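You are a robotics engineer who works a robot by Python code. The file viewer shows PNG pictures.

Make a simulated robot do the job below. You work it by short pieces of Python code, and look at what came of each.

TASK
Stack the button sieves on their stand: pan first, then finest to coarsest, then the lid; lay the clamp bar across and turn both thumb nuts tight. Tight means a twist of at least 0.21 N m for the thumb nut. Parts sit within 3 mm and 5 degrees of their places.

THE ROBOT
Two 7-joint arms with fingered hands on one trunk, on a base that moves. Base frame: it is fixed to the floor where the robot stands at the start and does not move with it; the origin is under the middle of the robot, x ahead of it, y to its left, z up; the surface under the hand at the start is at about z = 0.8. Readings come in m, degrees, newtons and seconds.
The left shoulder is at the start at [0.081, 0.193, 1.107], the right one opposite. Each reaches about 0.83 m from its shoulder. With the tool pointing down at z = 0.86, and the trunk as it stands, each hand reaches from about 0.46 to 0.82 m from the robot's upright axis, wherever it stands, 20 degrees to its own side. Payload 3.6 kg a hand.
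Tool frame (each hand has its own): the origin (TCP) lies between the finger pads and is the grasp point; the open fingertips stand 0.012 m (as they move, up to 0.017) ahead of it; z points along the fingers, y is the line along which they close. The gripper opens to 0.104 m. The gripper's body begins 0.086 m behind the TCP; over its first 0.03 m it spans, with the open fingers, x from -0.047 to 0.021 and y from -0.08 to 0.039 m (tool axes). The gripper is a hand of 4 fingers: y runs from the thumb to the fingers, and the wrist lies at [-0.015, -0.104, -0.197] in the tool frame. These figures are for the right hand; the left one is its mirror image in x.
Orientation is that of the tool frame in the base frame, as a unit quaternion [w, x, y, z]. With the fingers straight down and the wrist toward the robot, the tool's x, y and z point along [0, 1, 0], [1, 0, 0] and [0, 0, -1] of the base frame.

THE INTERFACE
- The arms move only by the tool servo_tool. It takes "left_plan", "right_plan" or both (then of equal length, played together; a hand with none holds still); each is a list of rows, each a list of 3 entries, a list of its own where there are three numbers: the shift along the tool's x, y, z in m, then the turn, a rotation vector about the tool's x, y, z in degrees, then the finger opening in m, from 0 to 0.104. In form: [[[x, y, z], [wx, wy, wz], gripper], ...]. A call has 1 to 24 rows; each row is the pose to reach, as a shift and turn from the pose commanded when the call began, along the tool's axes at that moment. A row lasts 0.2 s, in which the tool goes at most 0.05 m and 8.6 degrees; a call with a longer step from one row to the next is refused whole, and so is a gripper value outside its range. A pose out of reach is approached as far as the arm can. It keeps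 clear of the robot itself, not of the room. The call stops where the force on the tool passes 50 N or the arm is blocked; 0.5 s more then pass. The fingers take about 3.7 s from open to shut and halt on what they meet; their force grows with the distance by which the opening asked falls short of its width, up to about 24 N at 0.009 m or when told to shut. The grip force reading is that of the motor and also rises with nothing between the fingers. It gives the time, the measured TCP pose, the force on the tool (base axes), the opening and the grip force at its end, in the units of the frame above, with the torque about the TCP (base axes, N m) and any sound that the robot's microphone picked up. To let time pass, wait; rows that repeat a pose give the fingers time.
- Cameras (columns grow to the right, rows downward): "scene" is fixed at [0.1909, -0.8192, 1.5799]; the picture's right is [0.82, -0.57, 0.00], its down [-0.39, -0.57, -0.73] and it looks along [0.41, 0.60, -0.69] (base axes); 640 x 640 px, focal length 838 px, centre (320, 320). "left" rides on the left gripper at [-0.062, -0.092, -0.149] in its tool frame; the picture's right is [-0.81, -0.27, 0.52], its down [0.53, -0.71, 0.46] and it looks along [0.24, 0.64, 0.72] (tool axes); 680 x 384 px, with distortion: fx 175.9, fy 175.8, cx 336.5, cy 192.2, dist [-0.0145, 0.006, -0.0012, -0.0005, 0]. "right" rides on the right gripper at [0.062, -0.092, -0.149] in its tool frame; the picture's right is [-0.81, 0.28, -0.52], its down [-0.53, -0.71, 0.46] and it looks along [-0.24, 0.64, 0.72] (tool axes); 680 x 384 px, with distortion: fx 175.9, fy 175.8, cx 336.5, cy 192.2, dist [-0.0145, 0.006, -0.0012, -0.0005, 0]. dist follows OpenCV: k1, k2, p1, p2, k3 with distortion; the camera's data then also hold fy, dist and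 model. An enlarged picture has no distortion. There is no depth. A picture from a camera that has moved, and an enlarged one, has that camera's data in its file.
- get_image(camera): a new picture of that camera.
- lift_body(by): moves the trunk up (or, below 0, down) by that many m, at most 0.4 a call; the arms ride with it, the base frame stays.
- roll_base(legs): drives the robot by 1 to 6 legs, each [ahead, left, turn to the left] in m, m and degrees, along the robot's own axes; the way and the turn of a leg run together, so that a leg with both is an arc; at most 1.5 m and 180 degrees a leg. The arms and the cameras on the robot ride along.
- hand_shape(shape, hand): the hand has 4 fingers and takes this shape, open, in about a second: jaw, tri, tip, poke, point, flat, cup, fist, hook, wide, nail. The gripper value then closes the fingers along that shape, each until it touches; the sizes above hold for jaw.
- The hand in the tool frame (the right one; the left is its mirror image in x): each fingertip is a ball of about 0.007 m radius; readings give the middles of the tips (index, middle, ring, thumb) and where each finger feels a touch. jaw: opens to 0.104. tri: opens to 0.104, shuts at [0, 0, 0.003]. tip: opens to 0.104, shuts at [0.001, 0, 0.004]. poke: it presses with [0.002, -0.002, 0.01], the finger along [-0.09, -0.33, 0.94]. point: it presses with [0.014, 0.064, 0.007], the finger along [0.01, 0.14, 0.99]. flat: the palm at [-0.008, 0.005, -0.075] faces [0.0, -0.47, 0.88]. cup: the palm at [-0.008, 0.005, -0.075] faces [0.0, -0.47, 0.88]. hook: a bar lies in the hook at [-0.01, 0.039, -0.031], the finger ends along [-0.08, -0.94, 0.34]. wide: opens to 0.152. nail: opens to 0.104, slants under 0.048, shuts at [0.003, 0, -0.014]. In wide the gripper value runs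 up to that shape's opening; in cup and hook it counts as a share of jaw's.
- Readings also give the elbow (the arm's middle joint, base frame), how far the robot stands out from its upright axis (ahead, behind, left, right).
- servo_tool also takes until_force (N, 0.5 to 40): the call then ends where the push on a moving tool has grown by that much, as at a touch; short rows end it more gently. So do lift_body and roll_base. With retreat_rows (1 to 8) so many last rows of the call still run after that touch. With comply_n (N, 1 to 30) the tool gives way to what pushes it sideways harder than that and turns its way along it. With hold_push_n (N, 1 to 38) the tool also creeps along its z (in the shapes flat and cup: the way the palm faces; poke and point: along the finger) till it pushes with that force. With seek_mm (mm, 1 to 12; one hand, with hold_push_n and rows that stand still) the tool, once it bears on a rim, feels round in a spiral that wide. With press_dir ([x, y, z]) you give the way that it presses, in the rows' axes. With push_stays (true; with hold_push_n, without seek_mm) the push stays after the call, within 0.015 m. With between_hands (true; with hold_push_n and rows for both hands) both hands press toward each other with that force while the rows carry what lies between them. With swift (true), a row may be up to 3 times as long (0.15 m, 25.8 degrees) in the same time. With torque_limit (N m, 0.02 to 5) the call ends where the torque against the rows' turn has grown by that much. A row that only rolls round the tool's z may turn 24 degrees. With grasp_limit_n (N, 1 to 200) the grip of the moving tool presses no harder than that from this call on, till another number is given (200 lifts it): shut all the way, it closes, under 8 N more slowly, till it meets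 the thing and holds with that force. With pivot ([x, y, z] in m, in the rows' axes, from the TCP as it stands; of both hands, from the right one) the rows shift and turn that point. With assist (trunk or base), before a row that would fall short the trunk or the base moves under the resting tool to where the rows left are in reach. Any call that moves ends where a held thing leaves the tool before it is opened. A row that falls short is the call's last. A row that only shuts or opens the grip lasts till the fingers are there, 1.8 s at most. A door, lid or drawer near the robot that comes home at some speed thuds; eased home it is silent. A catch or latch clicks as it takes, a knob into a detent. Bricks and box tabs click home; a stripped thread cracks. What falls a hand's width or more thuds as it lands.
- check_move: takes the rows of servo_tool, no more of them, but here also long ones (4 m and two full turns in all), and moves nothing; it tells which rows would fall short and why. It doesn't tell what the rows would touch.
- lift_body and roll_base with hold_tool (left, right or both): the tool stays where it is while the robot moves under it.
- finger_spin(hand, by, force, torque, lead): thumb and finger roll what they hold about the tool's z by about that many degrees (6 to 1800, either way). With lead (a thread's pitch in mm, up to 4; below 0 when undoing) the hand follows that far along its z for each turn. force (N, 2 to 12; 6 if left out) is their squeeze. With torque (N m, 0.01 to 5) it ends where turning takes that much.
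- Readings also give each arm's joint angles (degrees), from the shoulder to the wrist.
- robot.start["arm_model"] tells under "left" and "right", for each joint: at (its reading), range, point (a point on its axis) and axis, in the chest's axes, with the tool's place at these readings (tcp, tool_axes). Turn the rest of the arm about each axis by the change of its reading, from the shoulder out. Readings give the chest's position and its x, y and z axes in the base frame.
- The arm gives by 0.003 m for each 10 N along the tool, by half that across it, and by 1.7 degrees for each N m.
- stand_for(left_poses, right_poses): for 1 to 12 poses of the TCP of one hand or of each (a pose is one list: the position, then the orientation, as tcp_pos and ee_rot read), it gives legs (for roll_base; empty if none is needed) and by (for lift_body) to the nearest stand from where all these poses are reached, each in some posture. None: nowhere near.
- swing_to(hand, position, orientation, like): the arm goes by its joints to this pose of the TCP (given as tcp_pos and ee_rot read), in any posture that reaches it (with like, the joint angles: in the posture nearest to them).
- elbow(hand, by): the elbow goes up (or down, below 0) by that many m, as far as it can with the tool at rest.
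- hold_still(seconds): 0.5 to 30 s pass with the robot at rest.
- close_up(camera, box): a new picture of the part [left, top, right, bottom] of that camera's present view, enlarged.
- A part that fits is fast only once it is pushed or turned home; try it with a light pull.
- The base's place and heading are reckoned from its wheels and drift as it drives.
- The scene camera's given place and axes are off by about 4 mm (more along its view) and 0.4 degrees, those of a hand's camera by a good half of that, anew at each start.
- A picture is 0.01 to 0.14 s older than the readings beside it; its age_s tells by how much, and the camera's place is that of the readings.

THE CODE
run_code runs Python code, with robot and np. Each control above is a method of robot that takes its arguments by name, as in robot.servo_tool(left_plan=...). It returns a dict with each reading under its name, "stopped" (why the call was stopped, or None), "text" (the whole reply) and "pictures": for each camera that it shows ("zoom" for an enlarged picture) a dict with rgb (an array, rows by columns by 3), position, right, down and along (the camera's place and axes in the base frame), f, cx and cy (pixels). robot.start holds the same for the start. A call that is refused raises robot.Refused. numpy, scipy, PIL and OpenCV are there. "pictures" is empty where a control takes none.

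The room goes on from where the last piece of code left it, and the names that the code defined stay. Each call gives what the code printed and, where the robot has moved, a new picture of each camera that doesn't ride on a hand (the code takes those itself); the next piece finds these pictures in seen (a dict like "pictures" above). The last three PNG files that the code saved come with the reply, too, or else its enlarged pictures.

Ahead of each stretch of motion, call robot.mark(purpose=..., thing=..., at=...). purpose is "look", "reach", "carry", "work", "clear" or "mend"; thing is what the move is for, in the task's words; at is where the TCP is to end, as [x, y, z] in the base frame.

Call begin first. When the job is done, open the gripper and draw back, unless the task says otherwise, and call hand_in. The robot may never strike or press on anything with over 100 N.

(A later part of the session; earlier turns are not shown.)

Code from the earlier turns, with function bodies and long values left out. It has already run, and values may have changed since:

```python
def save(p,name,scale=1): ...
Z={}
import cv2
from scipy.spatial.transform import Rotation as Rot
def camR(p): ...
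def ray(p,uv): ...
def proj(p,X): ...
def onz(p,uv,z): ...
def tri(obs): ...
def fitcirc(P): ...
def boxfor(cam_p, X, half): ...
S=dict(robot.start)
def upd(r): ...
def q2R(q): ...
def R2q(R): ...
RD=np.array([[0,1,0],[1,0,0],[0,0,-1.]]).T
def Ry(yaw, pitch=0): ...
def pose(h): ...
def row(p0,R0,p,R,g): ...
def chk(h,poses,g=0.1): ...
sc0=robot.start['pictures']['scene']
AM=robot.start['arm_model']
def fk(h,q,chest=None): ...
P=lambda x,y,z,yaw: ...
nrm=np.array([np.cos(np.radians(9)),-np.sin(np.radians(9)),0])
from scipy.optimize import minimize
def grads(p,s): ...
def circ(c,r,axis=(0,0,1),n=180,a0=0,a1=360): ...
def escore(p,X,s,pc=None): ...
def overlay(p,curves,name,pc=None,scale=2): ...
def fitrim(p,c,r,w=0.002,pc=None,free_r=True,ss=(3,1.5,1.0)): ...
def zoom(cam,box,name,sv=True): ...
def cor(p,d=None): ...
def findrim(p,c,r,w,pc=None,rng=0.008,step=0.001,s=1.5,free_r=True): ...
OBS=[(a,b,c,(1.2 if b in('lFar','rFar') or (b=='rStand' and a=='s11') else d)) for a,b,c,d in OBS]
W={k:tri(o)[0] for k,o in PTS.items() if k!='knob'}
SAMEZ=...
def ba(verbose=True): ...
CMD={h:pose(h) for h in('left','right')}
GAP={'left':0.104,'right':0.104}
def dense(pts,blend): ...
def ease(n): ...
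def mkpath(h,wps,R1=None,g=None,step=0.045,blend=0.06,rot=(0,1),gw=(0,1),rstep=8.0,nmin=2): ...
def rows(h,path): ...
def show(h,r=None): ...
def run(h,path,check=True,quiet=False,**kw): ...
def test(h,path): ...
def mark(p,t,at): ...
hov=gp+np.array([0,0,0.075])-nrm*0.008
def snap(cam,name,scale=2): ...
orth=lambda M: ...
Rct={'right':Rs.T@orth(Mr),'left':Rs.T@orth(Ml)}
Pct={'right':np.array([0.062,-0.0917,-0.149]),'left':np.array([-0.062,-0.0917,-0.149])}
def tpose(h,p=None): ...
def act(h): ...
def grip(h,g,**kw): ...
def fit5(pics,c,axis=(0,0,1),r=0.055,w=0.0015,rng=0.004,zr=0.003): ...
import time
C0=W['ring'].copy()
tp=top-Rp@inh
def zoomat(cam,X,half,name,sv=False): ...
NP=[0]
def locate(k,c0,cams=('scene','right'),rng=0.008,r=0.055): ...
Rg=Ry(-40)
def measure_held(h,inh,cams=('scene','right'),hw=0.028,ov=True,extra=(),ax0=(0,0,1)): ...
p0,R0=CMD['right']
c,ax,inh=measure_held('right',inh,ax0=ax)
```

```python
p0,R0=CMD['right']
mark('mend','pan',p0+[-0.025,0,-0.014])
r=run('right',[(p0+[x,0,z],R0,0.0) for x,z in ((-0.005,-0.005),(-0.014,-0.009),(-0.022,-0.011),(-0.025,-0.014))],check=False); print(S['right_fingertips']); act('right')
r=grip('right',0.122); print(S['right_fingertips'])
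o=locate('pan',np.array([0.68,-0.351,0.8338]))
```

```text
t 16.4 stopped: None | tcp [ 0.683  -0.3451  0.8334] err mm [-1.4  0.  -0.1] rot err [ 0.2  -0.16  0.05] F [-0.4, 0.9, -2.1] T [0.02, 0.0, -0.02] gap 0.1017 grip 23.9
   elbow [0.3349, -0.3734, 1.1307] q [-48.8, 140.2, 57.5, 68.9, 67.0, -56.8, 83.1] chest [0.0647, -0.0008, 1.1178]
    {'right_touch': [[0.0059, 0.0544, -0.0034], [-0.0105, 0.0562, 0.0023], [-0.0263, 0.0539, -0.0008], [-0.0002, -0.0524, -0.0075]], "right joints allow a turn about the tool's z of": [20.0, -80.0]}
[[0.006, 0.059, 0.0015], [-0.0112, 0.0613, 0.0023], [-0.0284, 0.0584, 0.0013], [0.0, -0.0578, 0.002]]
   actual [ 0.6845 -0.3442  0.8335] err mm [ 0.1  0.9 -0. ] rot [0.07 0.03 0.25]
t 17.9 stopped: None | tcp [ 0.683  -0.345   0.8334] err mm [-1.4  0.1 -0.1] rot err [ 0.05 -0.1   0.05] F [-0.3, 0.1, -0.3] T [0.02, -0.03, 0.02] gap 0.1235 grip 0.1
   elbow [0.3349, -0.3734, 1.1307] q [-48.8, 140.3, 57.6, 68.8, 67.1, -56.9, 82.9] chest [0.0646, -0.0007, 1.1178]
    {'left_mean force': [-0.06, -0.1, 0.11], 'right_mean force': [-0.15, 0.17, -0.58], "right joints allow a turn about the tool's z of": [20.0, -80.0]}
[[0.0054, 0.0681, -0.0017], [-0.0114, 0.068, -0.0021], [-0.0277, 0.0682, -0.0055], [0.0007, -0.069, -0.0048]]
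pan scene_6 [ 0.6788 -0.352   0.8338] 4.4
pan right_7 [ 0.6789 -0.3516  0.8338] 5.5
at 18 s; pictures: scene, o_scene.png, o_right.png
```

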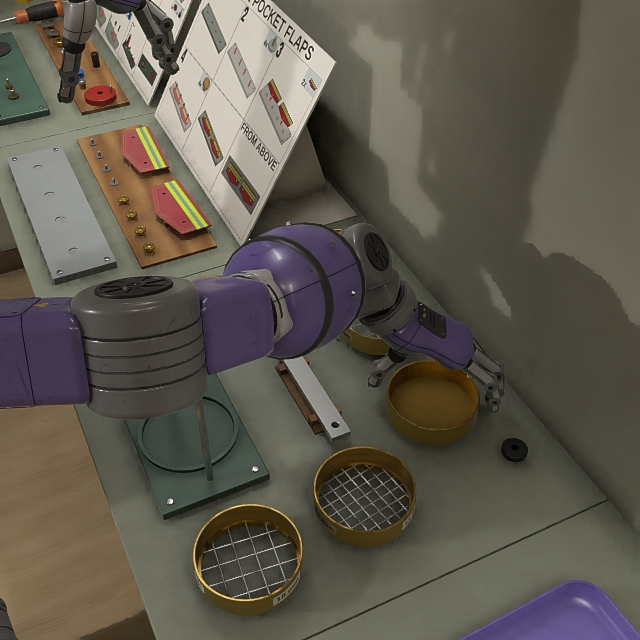

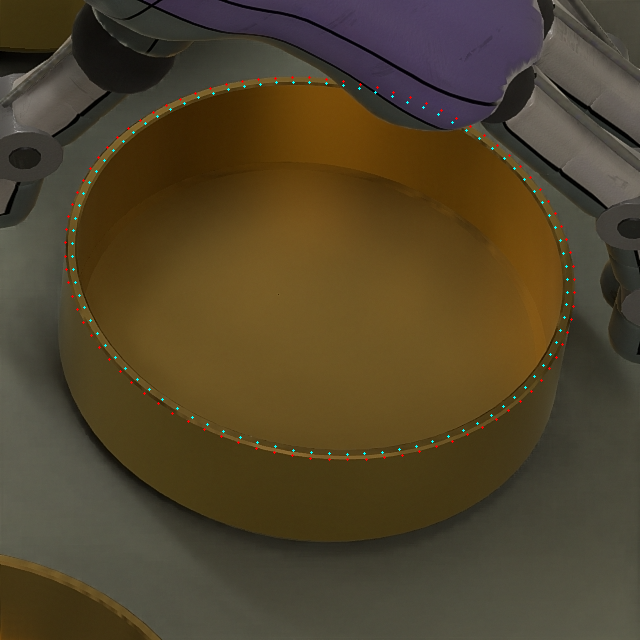

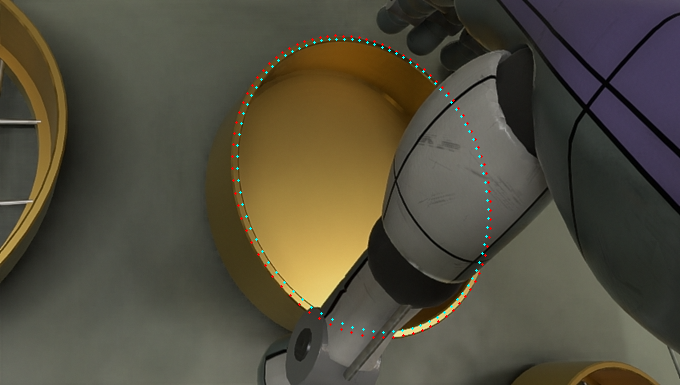

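```python
W['pan']=np.array([0.6788,-0.3518,0.8338]); OBS=[(('pan0' if a=='pan' else a),b,c_,d) for a,b,c_,d in OBS]; W['pan0']=np.array([0.7087,-0.3432,0.8334]); SAMEZ[0][-1]='pan0'
def chest_of(dx=0,dy=0): return (np.array(S['chest position'])+[dx,dy,0],np.array(S['chest axes']).T)
def ik(h,q,p,R,chest=None,it=60):
    q=np.array(q,float); lim=np.array(AM[h]['range'])
    for _ in range(it):
        pp,RR,pts,axs=fk(h,q,chest)
        e=np.r_[p-pp,0.2*Rot.from_matrix(R@RR.T).as_rotvec()]
        if np.linalg.norm(e)<2e-4: break
        J=np.vstack([np.cross(axs,pp-pts).T,0.2*axs.T]); free=np.ones(7,bool)
        for _ in range(3):
            Jf=J*free; dq=np.degrees(Jf.T@np.linalg.solve(Jf@Jf.T+1e-5*np.eye(6),e))
            bad=((q>=lim[:,1]-1e-6)&(dq>0))|((q<=lim[:,0]+1e-6)&(dq<0))
            if not bad.any(): break
            free&=~bad
        dq*=min(1,8/np.abs(dq).max()); q=np.clip(q+dq,lim[:,0],lim[:,1])
    return q,np.linalg.norm(e)
def spheres(h,q,chest=None):
    p,R,pts,axs=fk(h,q,chest); sh,el,wr=pts[1],pts[3],pts[5]; s=1 if h=='right' else -1
    o=[(sh+(el-sh)*t,0.055) for t in(0.5,0.65,0.8)]+[(el+axs[3]*a,0.05) for a in(-0.02,0.02)]
    fa=-axs[4]*np.sign(axs[4]@(wr-el))
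    o+=[(wr+fa*d,r) for d,r in((0.06,0.045),(0.09,0.058),(0.12,0.062),(0.15,0.055),(0.19,0.045),(0.23,0.045))]+[(wr+axs[5]*a,0.04) for a in(-0.018,0.018)]
    o+=[(p+R@np.array([s*x,y,z]),r) for x,y,z,r in((-0.015,-0.08,-0.165,0.035),(-0.015,-0.06,-0.135,0.033),(-0.013,-0.04,-0.11,0.033),(0.062,-0.097,-0.155,0.016),(0.04,-0.1,-0.16,0.012))]
    return o
def clear(h,q,chest=None,stack=None):
    m=9
    for c,r in spheres(h,q,chest):
        for k in('rodL_top','rodR_top'):
            t=W[k]; m=min(m,np.hypot(np.linalg.norm((c-t)[:2]),max(0,c[2]-t[2]))-r-0.004)
        if stack: m=min(m,np.hypot(max(0,np.linalg.norm((c-W['ring'])[:2])-0.055),max(0,c[2]-stack))-r)
    return m
def simp(h,q,path,chest=None,stack=None,v=True):
    mc=9;me=0
    for p,R,*_ in path:
        q,e=ik(h,q,p,R,chest); mc=min(mc,clear(h,q,chest,stack)); me=max(me,e)
    if v: print('   end',np.round(path[-1][0],3),'q',q.round(0),'elbow',fk(h,q,chest)[2][3].round(3),'min clear',round(mc,3),'max err',round(me,4))
    return q
def seg(p0,R0,wps,R1,**kw):
    CMD['x']=(np.array(p0),R0); GAP['x']=0; return mkpath('x',wps,R1,step=0.03,rstep=5,**kw)
# validate on first move
q=simp('right',robot.start['right_joint angles'],seg([0.325,-0.379,1.138],RD,[hov+np.array([0,0,0.11])-nrm*0.07,hov],Rg,blend=0.1,rot=(0,0.8)))
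PIT=13
print(Ry(0,PIT))
def rimgrasp(c,yaw,depth=0.015,pit=None):
    R=Ry(yaw,PIT if pit is None else pit); a=np.radians(yaw)
    pinch=np.array(c)+0.0543*np.array([np.cos(a),np.sin(a),0])-[0,0,depth]
    return pinch-R@np.array([0,0,0.003]),R
for dx,dy in((0.085,0),(0.11,0.08)):
    ch=chest_of(dx,dy); print('base',dx,dy)
    for seed in (S['right_joint angles'],[131,40,-122,69,67,-57,83]):
        q=np.array(seed); cur=(CMD['right'][0]+[dx,dy,0.05],Rg); print(' seed',seed)
        for i,(k,yaw) in enumerate((('pan',-40),('s11',-25),('s14',-45),('s18',-25),('s23',-45))):
            g,R=rimgrasp(W[k],yaw); t,Rt=rimgrasp([*C0[:2],0.845+0.028*i],-20); print('  ',k)
            wp=[g+[0,0,0.06],g] if i==0 else [np.r_[cur[0][:2],1.0],np.r_[g[:2]*0.8+cur[0][:2]*0.2,0.96],g]
            q=simp('right',q,seg(*cur,wp,R),ch)
            q=simp('right',q,seg(g,R,[g+[0,0,0.06],np.r_[(g[:2]+t[:2])/2,1.04],np.r_[t[:2],1.04],t],Rt),ch); cur=(t,Rt)
```

```text
end [ 0.704 -0.34   0.898] q [-39. 146.  48.  64.  81. -56.  77.] elbow [ 0.344 -0.35   1.177] min clear 0.107 max err 0.0002
[[ 0.      0.9744 -0.225 ]
 [ 1.      0.      0.    ]
 [ 0.     -0.225  -0.9744]]
base 0.085 0
 seed [-48.8, 140.3, 57.6, 68.8, 67.1, -56.9, 82.9]
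   pan
   end [ 0.721 -0.387  0.822] q [-49. 132.  60.  67.  82. -58.  65.] elbow [ 0.395 -0.406  1.126] min clear 0.098 max err 0.0001
   end [ 0.471 -0.241  0.833] q [-36. 109.  51. 141.  55. -74.  96.] elbow [ 0.287 -0.481  1.136] min clear -0.003 max err 0.0001
   s11
   end [ 0.582 -0.435  0.821] q [-35. 103.  50. 100.  72. -56.  54.] elbow [ 0.257 -0.493  1.125] min clear 0.004 max err 0.0001
   end [ 0.471 -0.241  0.861] q [-31. 108.  53. 142.  61. -77.  93.] elbow [ 0.279 -0.483  1.145] min clear 0.021 max err 0.0001
   s14
   end [ 0.776 -0.108  0.821] q [-66. 147.  91.  72.  60. -81.  99.] elbow [ 0.441 -0.339  1.068] min clear 0.022 max err 0.1199
   end [ 0.471 -0.241  0.889] q [-57. 104.  88. 142.  66. -88.  87.] elbow [ 0.272 -0.488  1.108] min clear 0.024 max err 0.1109
   s18
   end [ 0.44  -0.43   0.821] q [-59.  75.  76. 127.  61. -63.  55.] elbow [ 0.112 -0.502  1.101] min clear 0.03 max err 0.0002
   end [ 0.471 -0.241  0.917] q [-55. 105.  94. 142.  71. -92.  86.] elbow [ 0.273 -0.488  1.114] min clear 0.036 max err 0.0001
   s23
   end [ 0.755 -0.24   0.821] q [-62. 147.  84.  64.  67. -76.  82.] elbow [ 0.443 -0.339  1.084] min clear 0.023 max err 0.0078
   end [ 0.471 -0.241  0.945] q [-46. 105.  90. 141.  77. -93.  85.] elbow [ 0.273 -0.487  1.13 ] min clear 0.039 max err 0.0058
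 seed [131, 40, -122, 69, 67, -57, 83]
   pan
   end [ 0.721 -0.387  0.822] q [ 131.   48. -120.   67.   82.  -59.   65.] elbow [ 0.395 -0.407  1.126] min clear 0.098 max err 0.0001
   end [ 0.471 -0.241  0.833] q [ 144.   71. -129.  141.   55.  -74.   96.] elbow [ 0.287 -0.481  1.136] min clear -0.003 max err 0.0001
   s11
   end [ 0.582 -0.435  0.821] q [ 145.   77. -129.  100.   72.  -57.   54.] elbow [ 0.257 -0.493  1.124] min clear 0.004 max err 0.0001
   end [ 0.471 -0.241  0.861] q [ 149.   72. -126.  142.   61.  -77.   93.] elbow [ 0.279 -0.483  1.143] min clear 0.021 max err 0.0001
   s14
   end [ 0.776 -0.108  0.821] q [ 125.    8. -117.   46.   86.  -71.   87.] elbow [ 0.479 -0.213  1.109] min clear 0.024 max err 0.0001
   end [ 0.471 -0.241  0.889] q [ 153.   73. -124.  142.   67.  -80.   91.] elbow [ 0.273 -0.485  1.151] min clear 0.028 max err 0.0001
   s18
   end [ 0.44  -0.43   0.821] q [ 158.  111. -131.  127.   58.  -75.   47.] elbow [ 0.102 -0.492  1.037] min clear 0.03 max err 0.0001
   end [ 0.471 -0.241  0.917] q [ 154.   74. -118.  142.   73.  -84.   88.] elbow [ 0.269 -0.486  1.154] min clear 0.036 max err 0.0002
   s23
   end [ 0.755 -0.24   0.821] q [ 128.   29. -117.   63.   81.  -67.   84.] elbow [ 0.452 -0.323  1.122] min clear 0.042 max err 0.0001
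   end [ 0.471 -0.241  0.945] q [ 158.   74. -116.  141.   79.  -86.   86.] elbow [ 0.266 -0.485  1.164] min clear 0.055 max err 0.0001
base 0.11 0.08
 seed [-48.8, 140.3, 57.6, 68.8, 67.1, -56.9, 82.9]
   pan
   end [ 0.721 -0.387  0.822] q [-49. 125.  59.  63.  85. -55.  54.] elbow [ 0.391 -0.355  1.122] min clear 0.076 max err 0.0
   end [ 0.471 -0.241  0.833] q [-28.  85.  47. 140.  55. -75.  72.] elbow [ 0.198 -0.426  1.088] min clear -0.003 max err 0.0001
   s11
   end [ 0.582 -0.435  0.821] q [-31.  95.  48.  91.  77. -55.  37.] elbow [ 0.245 -0.422  1.112] min clear 0.004 max err 0.0001
   end [ 0.471 -0.241  0.861] q [-24.  84.  50. 141.  61. -80.  69.] elbow [ 0.195 -0.426  1.087] min clear 0.021 max err 0.0001
   s14
   end [ 0.776 -0.108  0.821] q [-66. 147.  91.  70.  61. -81.  89.] elbow [ 0.466 -0.259  1.068] min clear 0.024 max err 0.0317
   end [ 0.471 -0.241  0.889] q [-57.  85.  89. 142.  67. -81.  69.] elbow [ 0.195 -0.427  1.106] min clear 0.028 max err 0.0301
   s18
   end [ 0.44  -0.43   0.821] q [-54.  67.  74. 116.  70. -59.  34.] elbow [ 0.098 -0.412  1.094] min clear 0.03 max err 0.0001
   end [ 0.471 -0.241  0.917] q [-57.  86.  95. 142.  73. -85.  68.] elbow [ 0.196 -0.427  1.11 ] min clear 0.036 max err 0.0002
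   s23
   end [ 0.755 -0.24   0.821] q [-66. 136.  91.  70.  63. -76.  75.] elbow [ 0.434 -0.308  1.072] min clear 0.01 max err 0.0001
   end [ 0.471 -0.241  0.945] q [-51.  86.  97. 141.  78. -89.  66.] elbow [ 0.201 -0.426  1.112] min clear 0.013 max err 0.0001
 seed [131, 40, -122, 69, 67, -57, 83]
   pan
   end [ 0.721 -0.387  0.822] q [ 131.   55. -120.   63.   85.  -56.   54.] elbow [ 0.39  -0.355  1.122] min clear 0.076 max err 0.0
   end [ 0.471 -0.241  0.833] q [ 150.   94. -131.  140.   55.  -75.   72.] elbow [ 0.198 -0.426  1.089] min clear -0.003 max err 0.0001
   s11
   end [ 0.582 -0.435  0.821] q [ 148.   85. -130.   91.   77.  -55.   37.] elbow [ 0.244 -0.422  1.111] min clear 0.004 max err 0.0001
   end [ 0.471 -0.241  0.861] q [ 152.   95. -126.  141.   61.  -79.   70.] elbow [ 0.195 -0.426  1.089] min clear 0.021 max err 0.0001
   s14
   end [ 0.776 -0.108  0.821] q [ 128.   24. -117.   64.   80.  -69.   90.] elbow [ 0.487 -0.217  1.124] min clear 0.024 max err 0.0001
   end [ 0.471 -0.241  0.889] q [ 157.   96. -123.  142.   67.  -84.   68.] elbow [ 0.195 -0.426  1.09 ] min clear 0.028 max err 0.0001
   s18
   end [ 0.44  -0.43   0.821] q [ 162.  121. -126.  116.   62.  -76.   26.] elbow [ 0.095 -0.394  1.006] min clear 0.03 max err 0.0001
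   end [ 0.471 -0.241  0.917] q [ 157.   95. -117.  142.   72.  -87.   67.] elbow [ 0.198 -0.426  1.096] min clear 0.036 max err 0.0001
   s23
   end [ 0.755 -0.24   0.821] q [ 129.   41. -117.   70.   78.  -64.   79.] elbow [ 0.443 -0.299  1.125] min clear 0.042 max err 0.0002
   end [ 0.471 -0.241  0.945] q [ 162.   94. -115.  141.   77.  -92.   66.] elbow [ 0.203 -0.426  1.101] min clear 0.055 max err 0.0001
at 18 s; pictures: none, as the robot has not moved
```

```python
r0p=R0_=None
Z['r0']={k:v for k,v in Z['rStand'].items() if k in('position','right','down','along','cam')}; Z['r0'].update(f=175.9,cx=336.5,cy=192.2)
print('toe',onz(Z['r0'],(143,322),0.02),'knee guess',onz(Z['r0'],(130,312),0.4),onz(Z['r0'],(43,282),0.4))
sc0['cam']='scene'
print('sign top',tri([(cor(sc0),(335.5,62.5)),(cor(Z['r0']),(243,1))]))
for dx,dy in((0.11,0.08),(0.115,0.11)):
    ch=chest_of(dx,dy); print('base',dx,dy)
    q=np.array(S['right_joint angles']); cur=(CMD['right'][0]+[dx,dy,0.05],Rg)
    for i,(k,yaw,yp) in enumerate((('pan',-40,25),('s11',0,15),('s14',-45,-10),('s18',-10,0),('s23',-45,-15))):
        g,R=rimgrasp(W[k],yaw); t,Rt=rimgrasp([*C0[:2],0.845+0.028*i],yp); print('  ',k)
        wp=[g+[0,0,0.06],g] if i==0 else [np.r_[cur[0][:2],1.0],np.r_[g[:2]*0.8+cur[0][:2]*0.2,0.96],g]
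        if i==1: q=np.array([q[0]+180,180-q[1],q[2]-180,*q[3:]])
        q=simp('right',q,seg(*cur,wp,R,rot=(0.3,0.9)),ch)
        q=simp('right',q,seg(g,R,[g+[0,0,0.06],np.r_[(g[:2]+t[:2])/2,1.04],np.r_[t[:2],1.04],t],Rt,rot=(0.1,0.6)),ch); cur=(t,Rt)
        if i==0:
            pc=cor(sc0); overlay(sc0,[circ(c_,r_,axis=c_-pc['position'],n=100) for c_,r_ in spheres('right',q,ch)],'occ%d.png'%(dy*100),pc=pc,scale=1)
```

```text
toe [ 0.0914 -0.1203  0.02  ] knee guess [ 0.1461 -0.1316  0.4   ] [0.1482 0.0896 0.4   ]
sign top (array([0.7986, 0.0228, 1.066 ]), [np.float64(1.0), np.float64(1.0)])
base 0.11 0.08
   pan
   end [ 0.721 -0.387  0.822] q [-49. 125.  59.  63.  86. -55.  54.] elbow [ 0.391 -0.355  1.123] min clear 0.077 max err 0.0
   end [ 0.47  -0.199  0.833] q [-32.  88.  51. 138.  69. -60.  26.] elbow [ 0.21  -0.426  1.096] min clear 0.019 max err 0.0001
   s11
   end [ 0.588 -0.412  0.821] q [ 145.   84. -128.   90.   90.  -51.    6.] elbow [ 0.251 -0.421  1.113] min clear 0.025 max err 0.0001
   end [ 0.473 -0.208  0.861] q [ 152.   94. -126.  140.   70.  -67.   35.] elbow [ 0.203 -0.426  1.094] min clear 0.032 max err 0.0001
   s14
   end [ 0.776 -0.108  0.821] q [ 130.   23. -120.   64.   83.  -67.   90.] elbow [ 0.487 -0.214  1.131] min clear 0.038 max err 0.0002
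   end [ 0.474 -0.232  0.889] q [ 157.   95. -124.  141.   68.  -80.   58.] elbow [ 0.197 -0.426  1.091] min clear 0.035 max err 0.0001
   s18
   end [ 0.445 -0.416  0.821] q [ 162.  120. -126.  115.   69.  -74.   11.] elbow [ 0.099 -0.396  1.008] min clear 0.031 max err 0.0001
   end [ 0.475 -0.222  0.917] q [ 157.   94. -117.  141.   77.  -80.   48.] elbow [ 0.201 -0.426  1.098] min clear 0.033 max err 0.0001
   s23
   end [ 0.755 -0.24   0.821] q [ 130.   41. -119.   70.   80.  -64.   80.] elbow [ 0.444 -0.298  1.129] min clear 0.054 max err 0.0002
   end [ 0.473 -0.236  0.945] q [ 163.   94. -116.  140.   78.  -90.   61.] elbow [ 0.204 -0.426  1.101] min clear 0.058 max err 0.0001
base 0.115 0.11
   pan
   end [ 0.721 -0.387  0.822] q [-50. 124.  59.  59.  89. -54.  47.] elbow [ 0.392 -0.328  1.119] min clear 0.062 max err 0.0
   end [ 0.47  -0.199  0.833] q [-29.  81.  50. 136.  72. -62.  16.] elbow [ 0.184 -0.395  1.079] min clear 0.02 max err 0.0001
   s11
   end [ 0.588 -0.412  0.821] q [ 146.   84. -129.   84.   95.  -51.   -2.] elbow [ 0.253 -0.392  1.112] min clear 0.025 max err 0.0001
   end [ 0.473 -0.208  0.861] q [ 154.  100. -126.  137.   73.  -69.   25.] elbow [ 0.178 -0.395  1.076] min clear 0.032 max err 0.0001
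   s14
   end [ 0.776 -0.108  0.821] q [ 130.   28. -120.   67.   82.  -66.   89.] elbow [ 0.484 -0.206  1.133] min clear 0.038 max err 0.0002
   end [ 0.474 -0.232  0.889] q [ 158.  102. -123.  139.   69.  -81.   49.] elbow [ 0.174 -0.394  1.072] min clear 0.035 max err 0.0001
   s18
   end [ 0.445 -0.416  0.821] q [ 163.  120. -125.  110.   71.  -74.    4.] elbow [ 0.103 -0.365  1.005] min clear 0.031 max err 0.0002
   end [ 0.475 -0.222  0.917] q [ 158.  100. -116.  138.   77.  -82.   39.] elbow [ 0.181 -0.395  1.08 ] min clear 0.033 max err 0.0001
   s23
   end [ 0.755 -0.24   0.821] q [ 131.   44. -120.   69.   80.  -62.   76.] elbow [ 0.439 -0.281  1.128] min clear 0.054 max err 0.0002
   end [ 0.473 -0.236  0.945] q [ 164.  100. -115.  138.   78.  -91.   53.] elbow [ 0.185 -0.395  1.081] min clear 0.058 max err 0.0001
at 18 s; pictures: occ8.png, occ11.png
```

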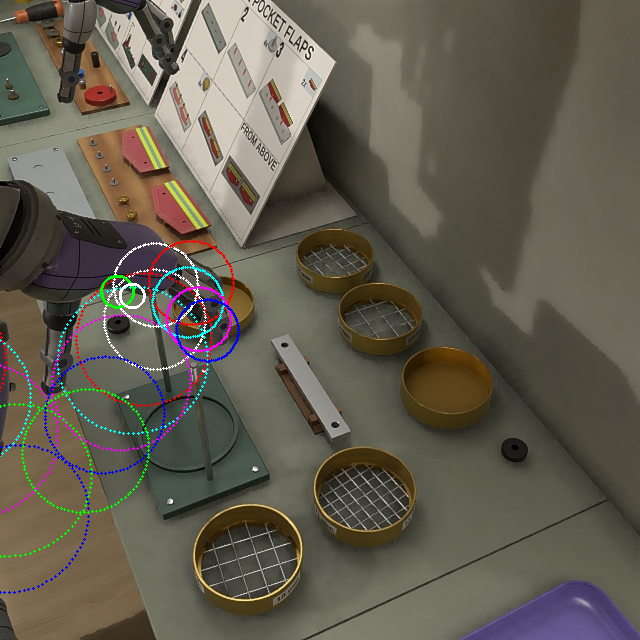

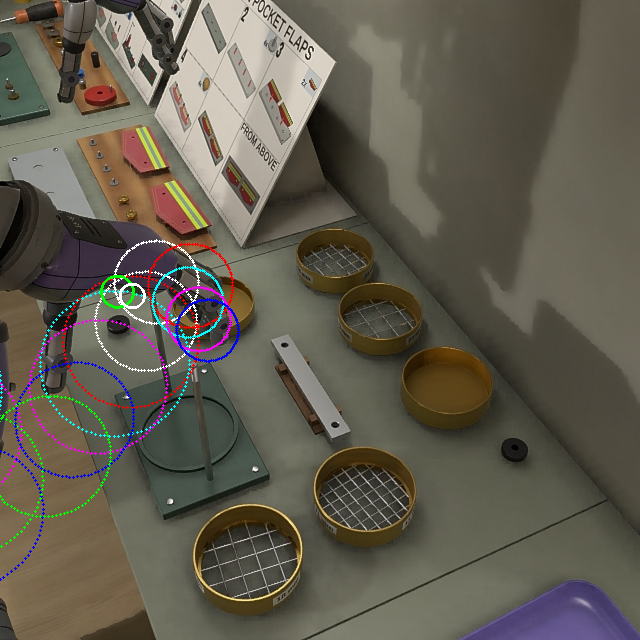

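```python
p0,R0=CMD['right']
mark('mend','pan',p0+[0,0,0.045])
r=run('right',mkpath('right',[p0+[0,0,0.045]],step=0.025))
r=upd(robot.hand_shape(shape='tri',hand='right')); GAP['right']=0.104; print(S['right_fingertips'])
r=upd(robot.roll_base(legs=[[0.11,0.09,0]],hold_tool='right')); show('right',r); act('right'); print(S['robot x, y, heading'],S['left_tcp_pos'],S['chest axes'])
snap('right','r4'); snap('left','l4')
```

```text
t 18.9 stopped: None | tcp [ 0.6826 -0.3445  0.8782] err mm [-1.8  0.6 -0.3] rot err [ 0.05 -0.1   0.05] F [-0.8, -0.3, 0.1] T [-0.01, 0.03, -0.03] gap 0.1224 grip 0.0
   elbow [0.3278, -0.38, 1.1523] q [-43.7, 139.1, 58.1, 71.1, 69.7, -60.7, 80.1] chest [0.0646, -0.0007, 1.1178]
    {"right joints allow a turn about the tool's z of": [20.0, -90.0]}
[[0.0088, 0.0559, 0.0046], [-0.0084, 0.0589, 0.0034], [-0.025, -0.0072, -0.0519], [0.0013, -0.059, 0.0016]]
t 23.5 stopped: None | tcp [ 0.686  -0.3411  0.879 ] err mm [1.6 4.  0.5] rot err [0.1  0.05 0.41] F [0.1, 0.1, 0.9] T [-0.02, 0.02, 0.0] gap 0.1029 grip 0.0
   elbow [0.3322, -0.3802, 1.148] q [-34.5, 112.9, 54.0, 96.0, 59.9, -63.0, 79.1] chest [0.1728, 0.0904, 1.1168]
   actual [ 0.6851 -0.3411  0.8781] err mm [ 0.7  4.  -0.4] rot [ 0.13 -0.02  0.55]
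[0.1094, 0.0877, 0.3] [0.5944, 0.0681, 1.1541] [[0.8456, 0.005, -0.5338], [-0.0058, 1.0, 0.0002], [0.5338, 0.0029, 0.8456]]
at 24 s; pictures: scene, r4.png, l4.png
```

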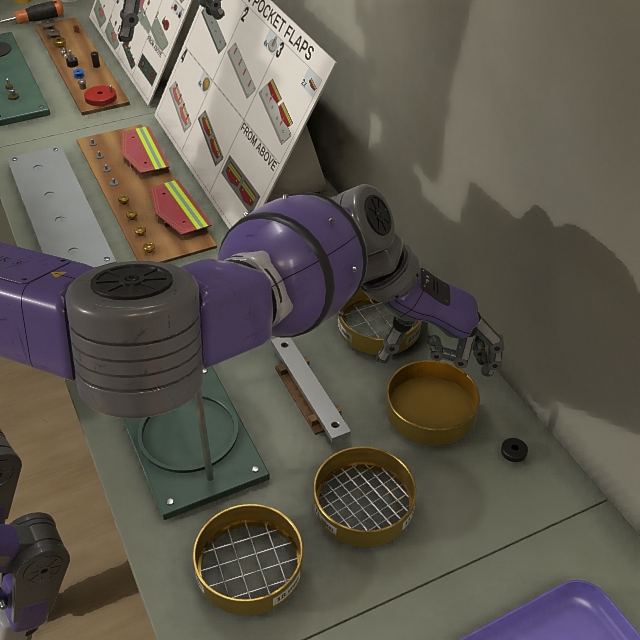

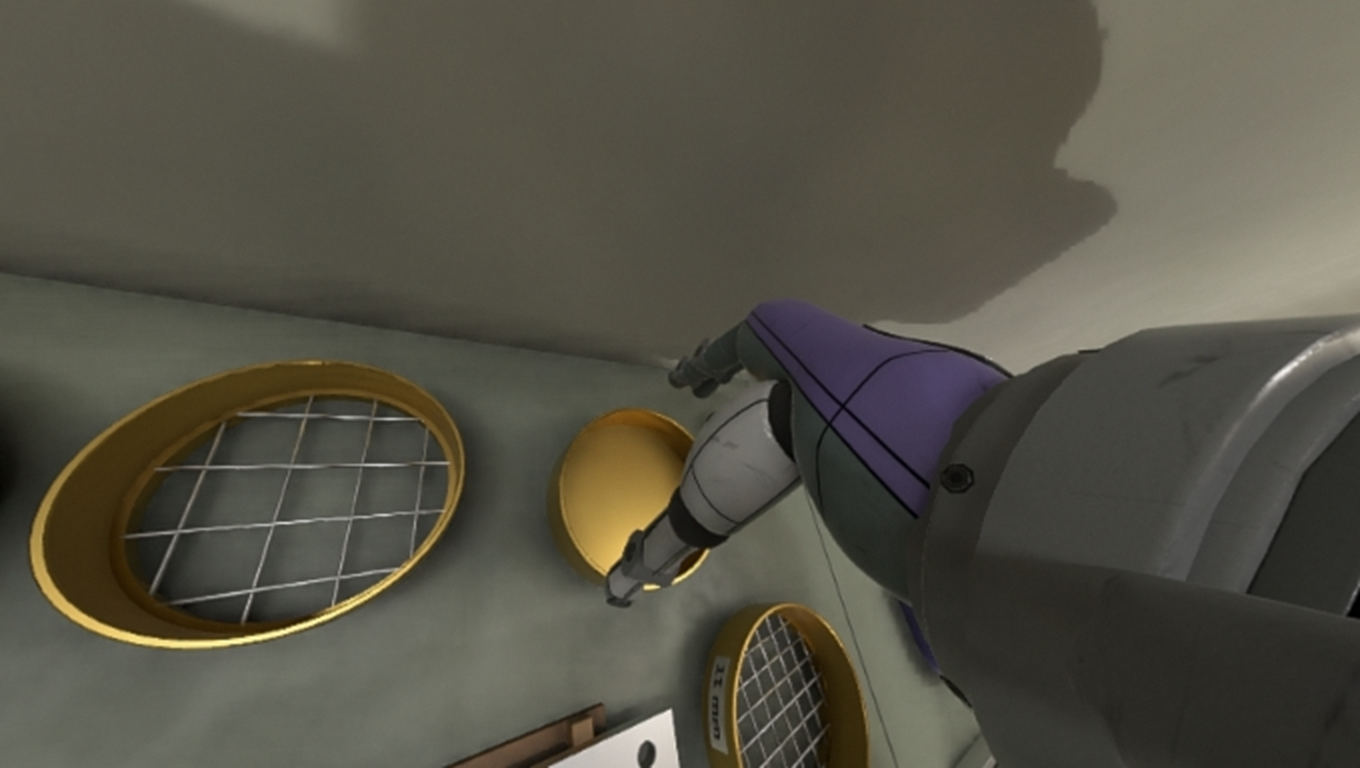

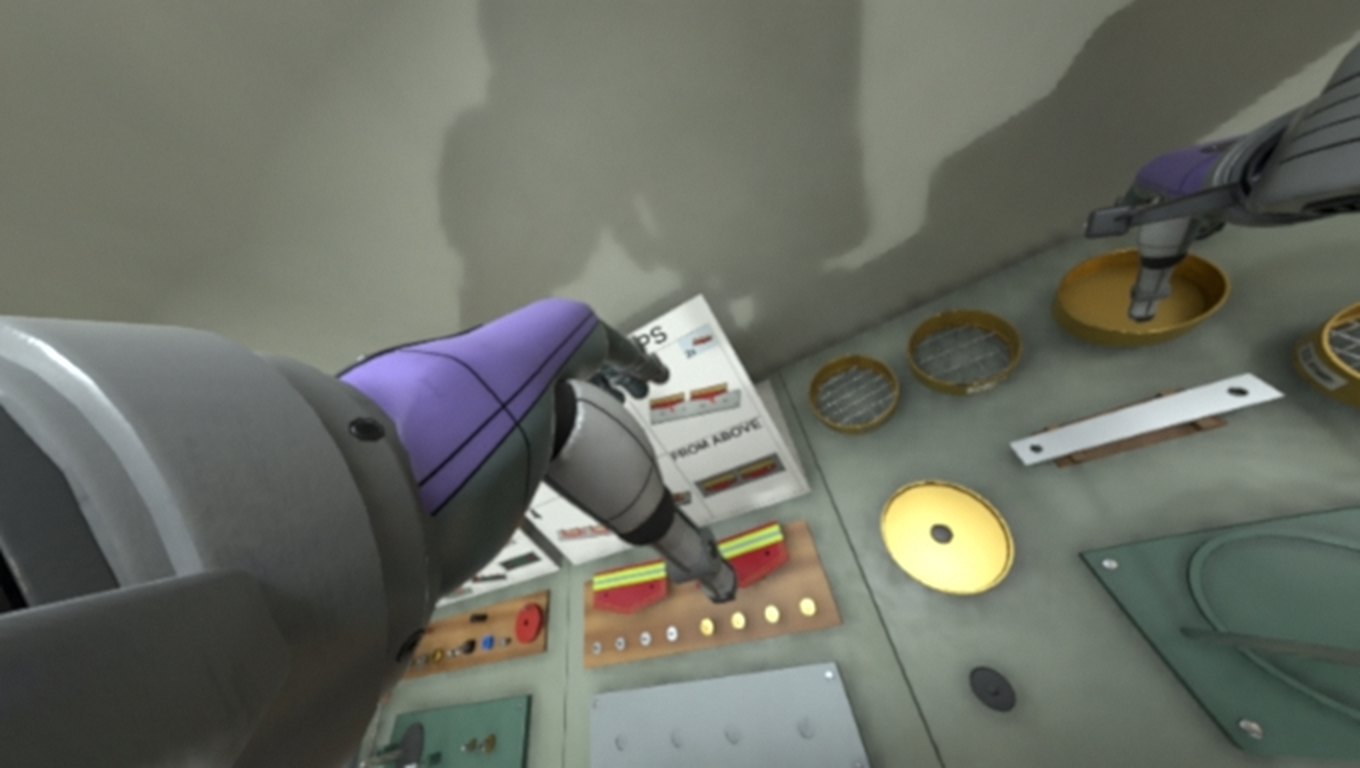

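```python
REG=[]
for k,cam in(('s23','right'),('pan','right'),('s11','right'),('lid','left'),('s14','left'),('s23','left')):
    cc=locate(k,W[k],cams=(cam,),rng=0.006)[0]; print('   d mm',((cc-W[k])*1000).round(1)); REG.append((k,'%s_%d'%(cam,NP[0]),cc))
print(robot.get_image(camera='scene')['pictures']['scene']['position'])
```

```text
s23 right_8 [ 0.7153 -0.2003  0.8335] 9.6
   d mm [-1.2  0.6  0. ]
pan right_9 [ 0.6782 -0.3516  0.8338] 5.7
   d mm [-0.6  0.2  0. ]
s11 right_10 [ 0.5306 -0.4125  0.8335] 5.5
   d mm [-2.1 -0.3  0. ]
lid left_11 [ 0.5486 -0.0499  0.822 ] 9.0
   d mm [-0.7  2.   0. ]
s14 left_12 [ 0.7376 -0.0682  0.8335] 6.0
   d mm [0.3 0.8 0. ]
s23 left_13 [ 0.7161 -0.1996  0.8335] 5.1
   d mm [-0.4  1.2  0. ]
[ 0.1909 -0.8192  1.5799]
at 24 s; pictures: o_right.png, o_left.png
```

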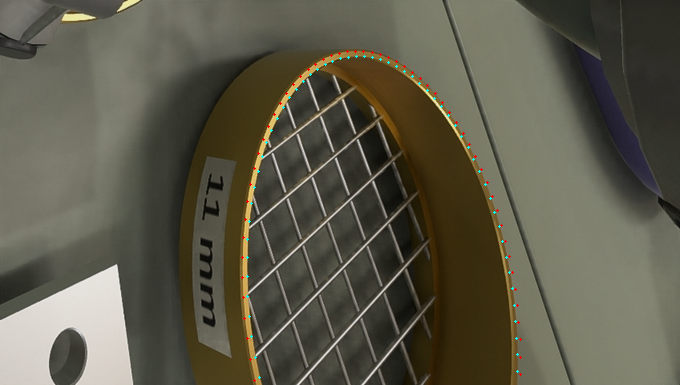

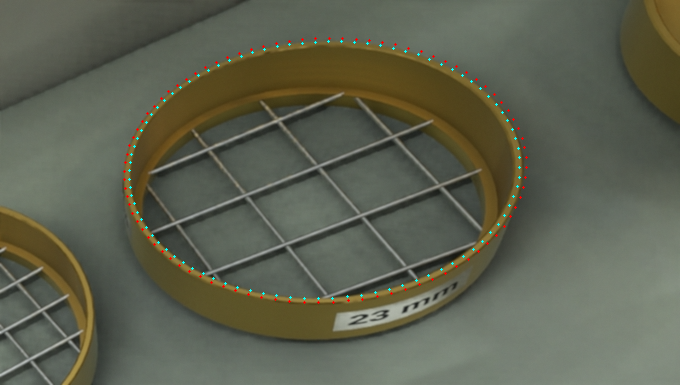

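```python
OFF=np.array([0.0008,-0.0006,0])
def getpic(cam):
    p=dict(robot.get_image(camera=cam)['pictures'][cam]); p['cam']=cam
    if cam!='scene': p['position']=np.array(p['position'])+OFF
    return p
def zoom(cam,box,name,sv=True):
    r=robot.close_up(camera=cam,box=[float(b) for b in box]); p=dict(r['pictures']['zoom']); p['cam']=cam; Z[name]=p
    if cam!='scene': p['position']=np.array(p['position'])+OFF
    if sv: save(p,name+'.png')
    return p
def tpose(h,p=None):
    p=p or getpic(h); Rt=camR(p)@Rct[h].T; return p['position']-Rt@Pct[h],Rt
def zoomat(cam,X,half,name,sv=False):
    raw=getpic(cam); pc=cor(raw)
    X=np.array(X); pts=np.vstack([circ(X+[0,0,0.005],half,n=24),circ(X-[0,0,0.6*half],half,n=24)])
    uv=proj(pc,pts)
    if 'dist' in raw:
        xy=(uv-[raw['cx'],raw['cy']])/raw['f']; r2=np.minimum((xy**2).sum(1)[:,None],5); uv=xy*(1+raw['dist'][0]*r2+raw['dist'][1]*r2**2)*raw['f']+[raw['cx'],raw['cy']]
    H,Wd=raw['rgb'].shape[:2]
    return zoom(cam,[max(0,uv[:,0].min()),max(0,uv[:,1].min()),min(Wd,uv[:,0].max()),min(H,uv[:,1].max())],name,sv)
def run(h,path,check=True,quiet=False,minclear=0.012,stack=None,**kw):
    rw=rows(h,path); assert len(rw)<=24,len(rw)
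    if check:
        t=robot.check_move(**{h+'_plan':rw})['text']
        if not t.startswith('every row'): raise Exception(t)
        q=np.array(S[h+'_joint angles']); mc=9
        for p_,R_,_ in path:
            q,e=ik(h,q,p_,R_); mc=min(mc,clear(h,q,None,stack))
        if mc<minclear: raise Exception('clearance %.3f'%mc)
    r=upd(robot.servo_tool(**{h+'_plan':rw},**kw)); GAP[h]=path[-1][2]
    CMD[h]=(path[-1][0],path[-1][1])
    if not quiet: show(h,r); act(h)
    if r['stopped'] or 'hold_push_n' in kw or 'comply_n' in kw: CMD[h]=tpose(h)
    return r
CMD['right']=tpose('right'); CMD['left']=tpose('left')
g,R=rimgrasp(W['pan'],-40,depth=0.013)
mark('mend','pan',g)
pth=mkpath('right',[g+[0,0,0.045],g],R,0.026,nmin=16,blend=0.025,rot=(0,0.6),gw=(0,0.85))
r=run('right',pth); print(S['right_fingertips'])
zoomat('scene',g+[0,0,0.02],0.05,'zG',True); zoomat('right',g,0.06,'rG',True)
```

```text
t 27.2 stopped: None | tcp [ 0.721  -0.3857  0.8234] err mm [ 0.1  1.4 -0.3] rot err [ 0.07 -0.33 -0.04] F [-0.1, 0.3, -0.7] T [-0.01, -0.02, -0.03] gap 0.0281 grip 0.1
   elbow [0.3881, -0.3426, 1.1268] q [-47.7, 124.6, 56.6, 62.0, 88.0, -54.1, 51.4] chest [0.1732, 0.0907, 1.1167]
    {"right joints allow a turn about the tool's z of": [50.0, -60.0]}
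   actual [ 0.722  -0.3867  0.825 ] err mm [1.1 0.5 1.3] rot [ 0.11 -0.15  0.3 ]
[[0.0081, 0.0196, 0.0029], [-0.0093, 0.0187, 0.0031], [-0.0246, -0.0078, -0.0544], [0.0002, -0.0195, 0.0019]]
at 27 s; pictures: scene, zG.png, rG.png
```

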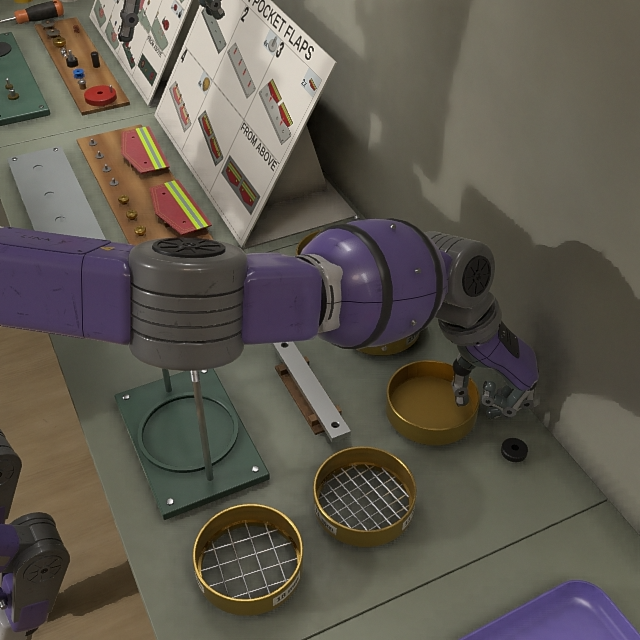

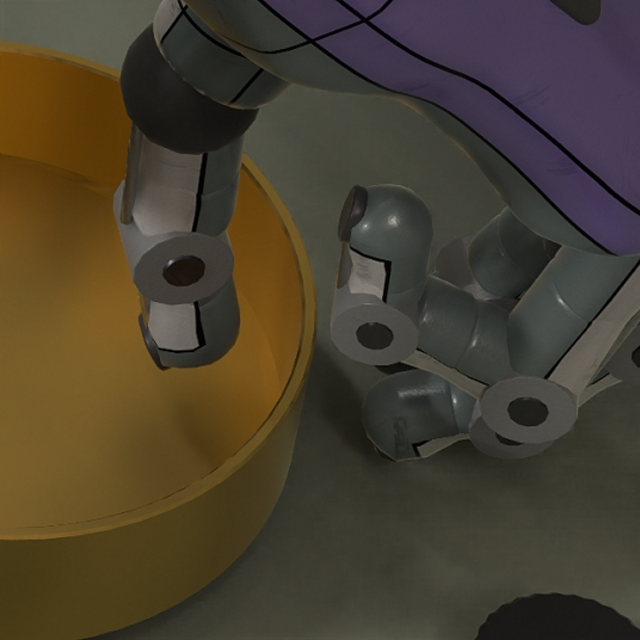

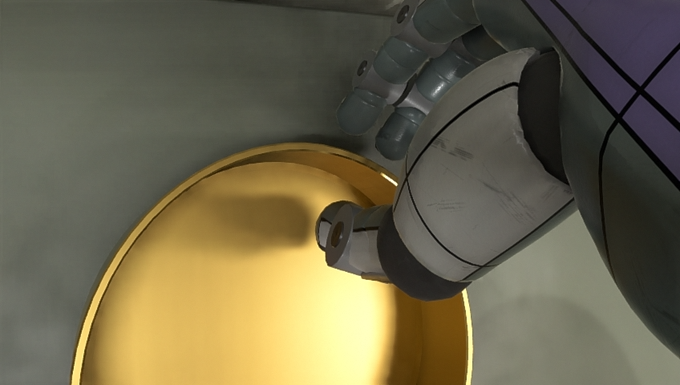

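```python
r=grip('right',0.0); print(S['right_fingertips'])
if r['right_grip_force']<18:
    r=run('right',[(*CMD['right'],0.0)]*4,check=False)
p0,R0=CMD['right']
t,Rt=rimgrasp([*C0[:2],0.8448],25,depth=0.013)
mark('carry','pan',t)
r=run('right',[(p0+[-z*0.15,0,z],R0,0.0) for z in (0.003,0.009,0.017,0.025,0.03)],check=False); print(S['right_fingertips'])
inh0=R0.T@(W['pan']-p0); print(inh0)
zoomat('scene',W['pan']+[0.01,0,0.03],0.08,'zG',True); zoomat('right',W['pan']+[0,0,0.03],0.066,'rG',True)
```

```text
t 29.3 stopped: None | tcp [ 0.721  -0.3857  0.823 ] err mm [ 0.1  1.4 -0.7] rot err [ 0.07 -0.33 -0.04] F [0.4, 0.0, 0.8] T [-0.03, -0.11, -0.03] gap 0.0 grip 24.2
   elbow [0.3881, -0.3426, 1.1268] q [-47.7, 124.5, 56.6, 62.2, 87.9, -53.9, 51.6] chest [0.1733, 0.0907, 1.1167]
    {'left_mean force': [0.09, -0.16, 0.04], 'right_mean force': [0.09, -0.04, -0.04], 'right_touch': [[0.0081, -0.0024, 0.0046], [-0.0092, -0.0008, 0.005], None, [-0.0005, -0.0026, 0.0012]], "right joints allow a turn about the tool's z of": [50.0, -60.0]}
   actual [ 0.7219 -0.3867  0.8246] err mm [1.  0.5 0.9] rot [ 0.07 -0.27  0.29]
[[0.0092, 0.0022, 0.0033], [-0.0094, 0.0031, 0.0032], [-0.0246, -0.0069, -0.0607], [-0.0013, -0.007, 0.0033]]
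t 30.6 stopped: None | tcp [ 0.7179 -0.3871  0.8545] err mm [1.5 0.  0.8] rot err [-0.23  0.04  0.01] F [-0.8, -0.8, -2.0] T [-0.08, -0.09, 0.01] gap 0.0 grip 24.1
   elbow [0.3821, -0.3477, 1.14] q [-43.3, 123.3, 56.3, 64.3, 87.6, -58.0, 51.1] chest [0.1733, 0.0905, 1.1167]
    {'right_touch': [[0.0071, -0.0009, 0.0051], [-0.0114, -0.0012, 0.0047], None, [-0.001, -0.003, 0.0006]], "right joints allow a turn about the tool's z of": [50.0, -60.0]}
   actual [ 0.7187 -0.388   0.8541] err mm [ 2.3 -0.9  0.3] rot [-0.18  0.1   0.32]
[[0.0082, 0.0023, 0.004], [-0.0115, 0.0039, 0.0035], [-0.0255, -0.0052, -0.0648], [-0.001, -0.0066, 0.002]]
[-0.     -0.0558  0.0025]
at 31 s; pictures: scene, zG.png, rG.png
```

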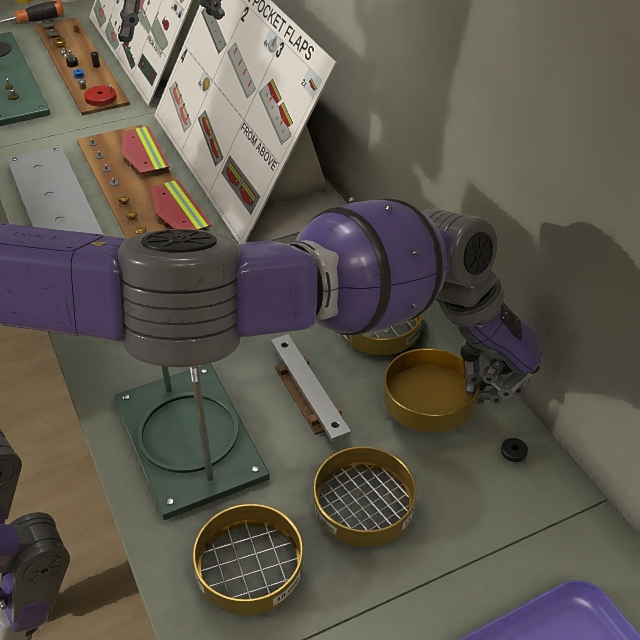

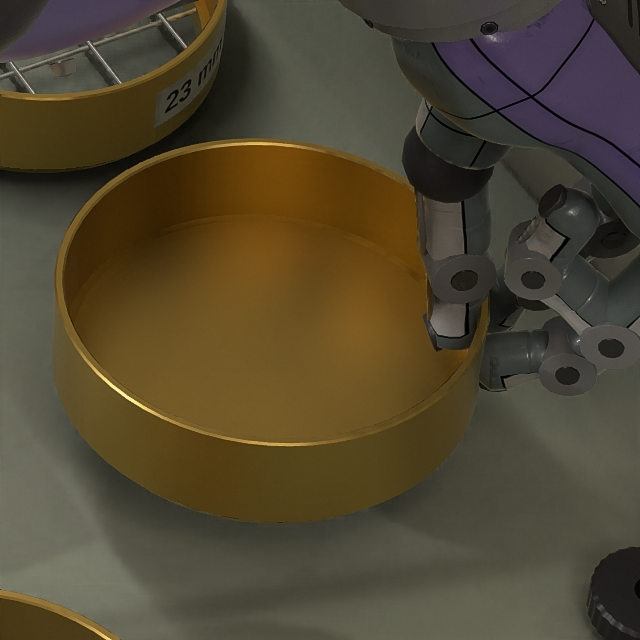

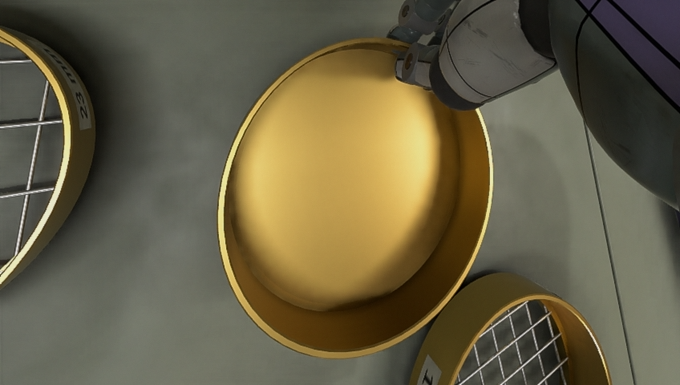

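```python
from scipy.optimize import differential_evolution
def escore2(p,X,s,pc):
    uv=proj(pc,X); t=np.gradient(uv,axis=0); t/=np.linalg.norm(t,axis=1)[:,None]+1e-9
    gx,gy=grads(p,s); key='_m%.1f'%s
    if key not in p: p[key]=(np.ascontiguousarray(gx.transpose(1,2,0),np.float32),np.ascontiguousarray(gy.transpose(1,2,0),np.float32))
    mx=(uv[:,0]-0.5).astype(np.float32)[None]; my=(uv[:,1]-0.5).astype(np.float32)[None]
    a=cv2.remap(p[key][0],mx,my,cv2.INTER_LINEAR)[0]; b=cv2.remap(p[key][1],mx,my,cv2.INTER_LINEAR)[0]
    g=np.sqrt(((a*t[:,1:2]-b*t[:,0:1])**2).sum(1)); return np.mean(np.sqrt(g+0.3))
_proj0=proj
def proj(p,X):
    if '_R' not in p: p['_R']=camR(p)
    c=(np.atleast_2d(X)-p['position'])@p['_R']
    return np.stack([p['cx']+p['f']*c[:,0]/c[:,2],p['cy']+p.get('fy',p['f'])*c[:,1]/c[:,2]],1)
def sieve_curves(c,ax,pc,hw,n=120):
    d=pc['position']-c; az=np.degrees(np.arctan2(d[1],d[0])); hd=np.linalg.norm(d-(d@ax)*ax)
    out=[(circ(c,0.055,ax,n),1),(circ(c,0.0535,ax,n),1)]
    if hd>0.08 and hw:
        ha=np.degrees(np.arccos(0.055/hd))-3; out.append((circ(c-hw*ax,0.055,ax,n//2,az-ha,az+ha),0.7))
    return out
def fit5(pics,c,axis=(0,0,1),rng=0.004,zr=0.004,tr=4,hw=0.028,seed=0):
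    pcs=[cor(p) for p in pics]; axis=np.array(axis,float); x0=np.r_[np.array(c)*1000,0,0]
    def un(x):
        ax=axis+np.array([x[3],x[4],0])/57.3; return x[:3]/1000,ax/np.linalg.norm(ax)
    def sc(x,s,n=120):
        cc,ax=un(x); return -sum(w*escore2(p,X,s,pc) for p,pc in zip(pics,pcs) for X,w in sieve_curves(cc,ax,pc,hw,n))
    hwid=np.array([rng*1000,rng*1000,zr*1000,tr,tr])
    o=differential_evolution(sc,list(zip(x0-hwid,x0+hwid)),args=(2.0,60),popsize=10,maxiter=45,tol=1e-4,seed=seed,polish=False,x0=x0); x=o.x
    for s in(1.3,0.8):
        o=minimize(sc,x,args=(s,),method='Nelder-Mead',options=dict(initial_simplex=np.vstack([x,x+np.eye(5)*0.3*s]),xatol=0.03,fatol=1e-3)); x=o.x
    return (*un(x),-o.fun)
HELD={}
def measure_held(h,cams=None,hw=0.028,ov=True,extra=(),**kw):
    cams=cams or ('scene',h)
    p,R=tpose(h); c0=p+R@HELD[h][0]; NP[0]+=1
    pics=[zoomat(c,c0,0.07,'%s_%d'%(c,NP[0])) for c in cams]
    c,ax,sc=fit5(pics,c0,R@HELD[h][1],hw=hw,**kw)
    HELD[h]=(R.T@(c-p),R.T@ax)
    print('held centre',c,'tilt deg',np.degrees(ax[:2]).round(2),'in tool',HELD[h][0],'tilt in tool',np.degrees(np.arcsin(HELD[h][1][:2])).round(2),round(sc,1))
    for q in pics:
        if ov: overlay(q,[X for X,_ in sieve_curves(c,ax,cor(q),hw,90)]+list(extra),'o_%s.png'%q['cam'],pc=cor(q))
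    return c,ax
HELD['right']=(inh0+[0,-0.002,0.003],R0.T@np.array([0,0,1.]))
t0=time.time(); c,ax=measure_held('right',rng=0.005,zr=0.008,tr=8); print(time.time()-t0)
```

```text
held centre [ 0.6727 -0.3534  0.8617] tilt deg [0.21 3.73] in tool [-0.0028 -0.0577  0.0054] tilt in tool [  2.8  -15.17] 15.4
6.404054403305054
at 31 s; pictures: o_scene.png, o_right.png
```

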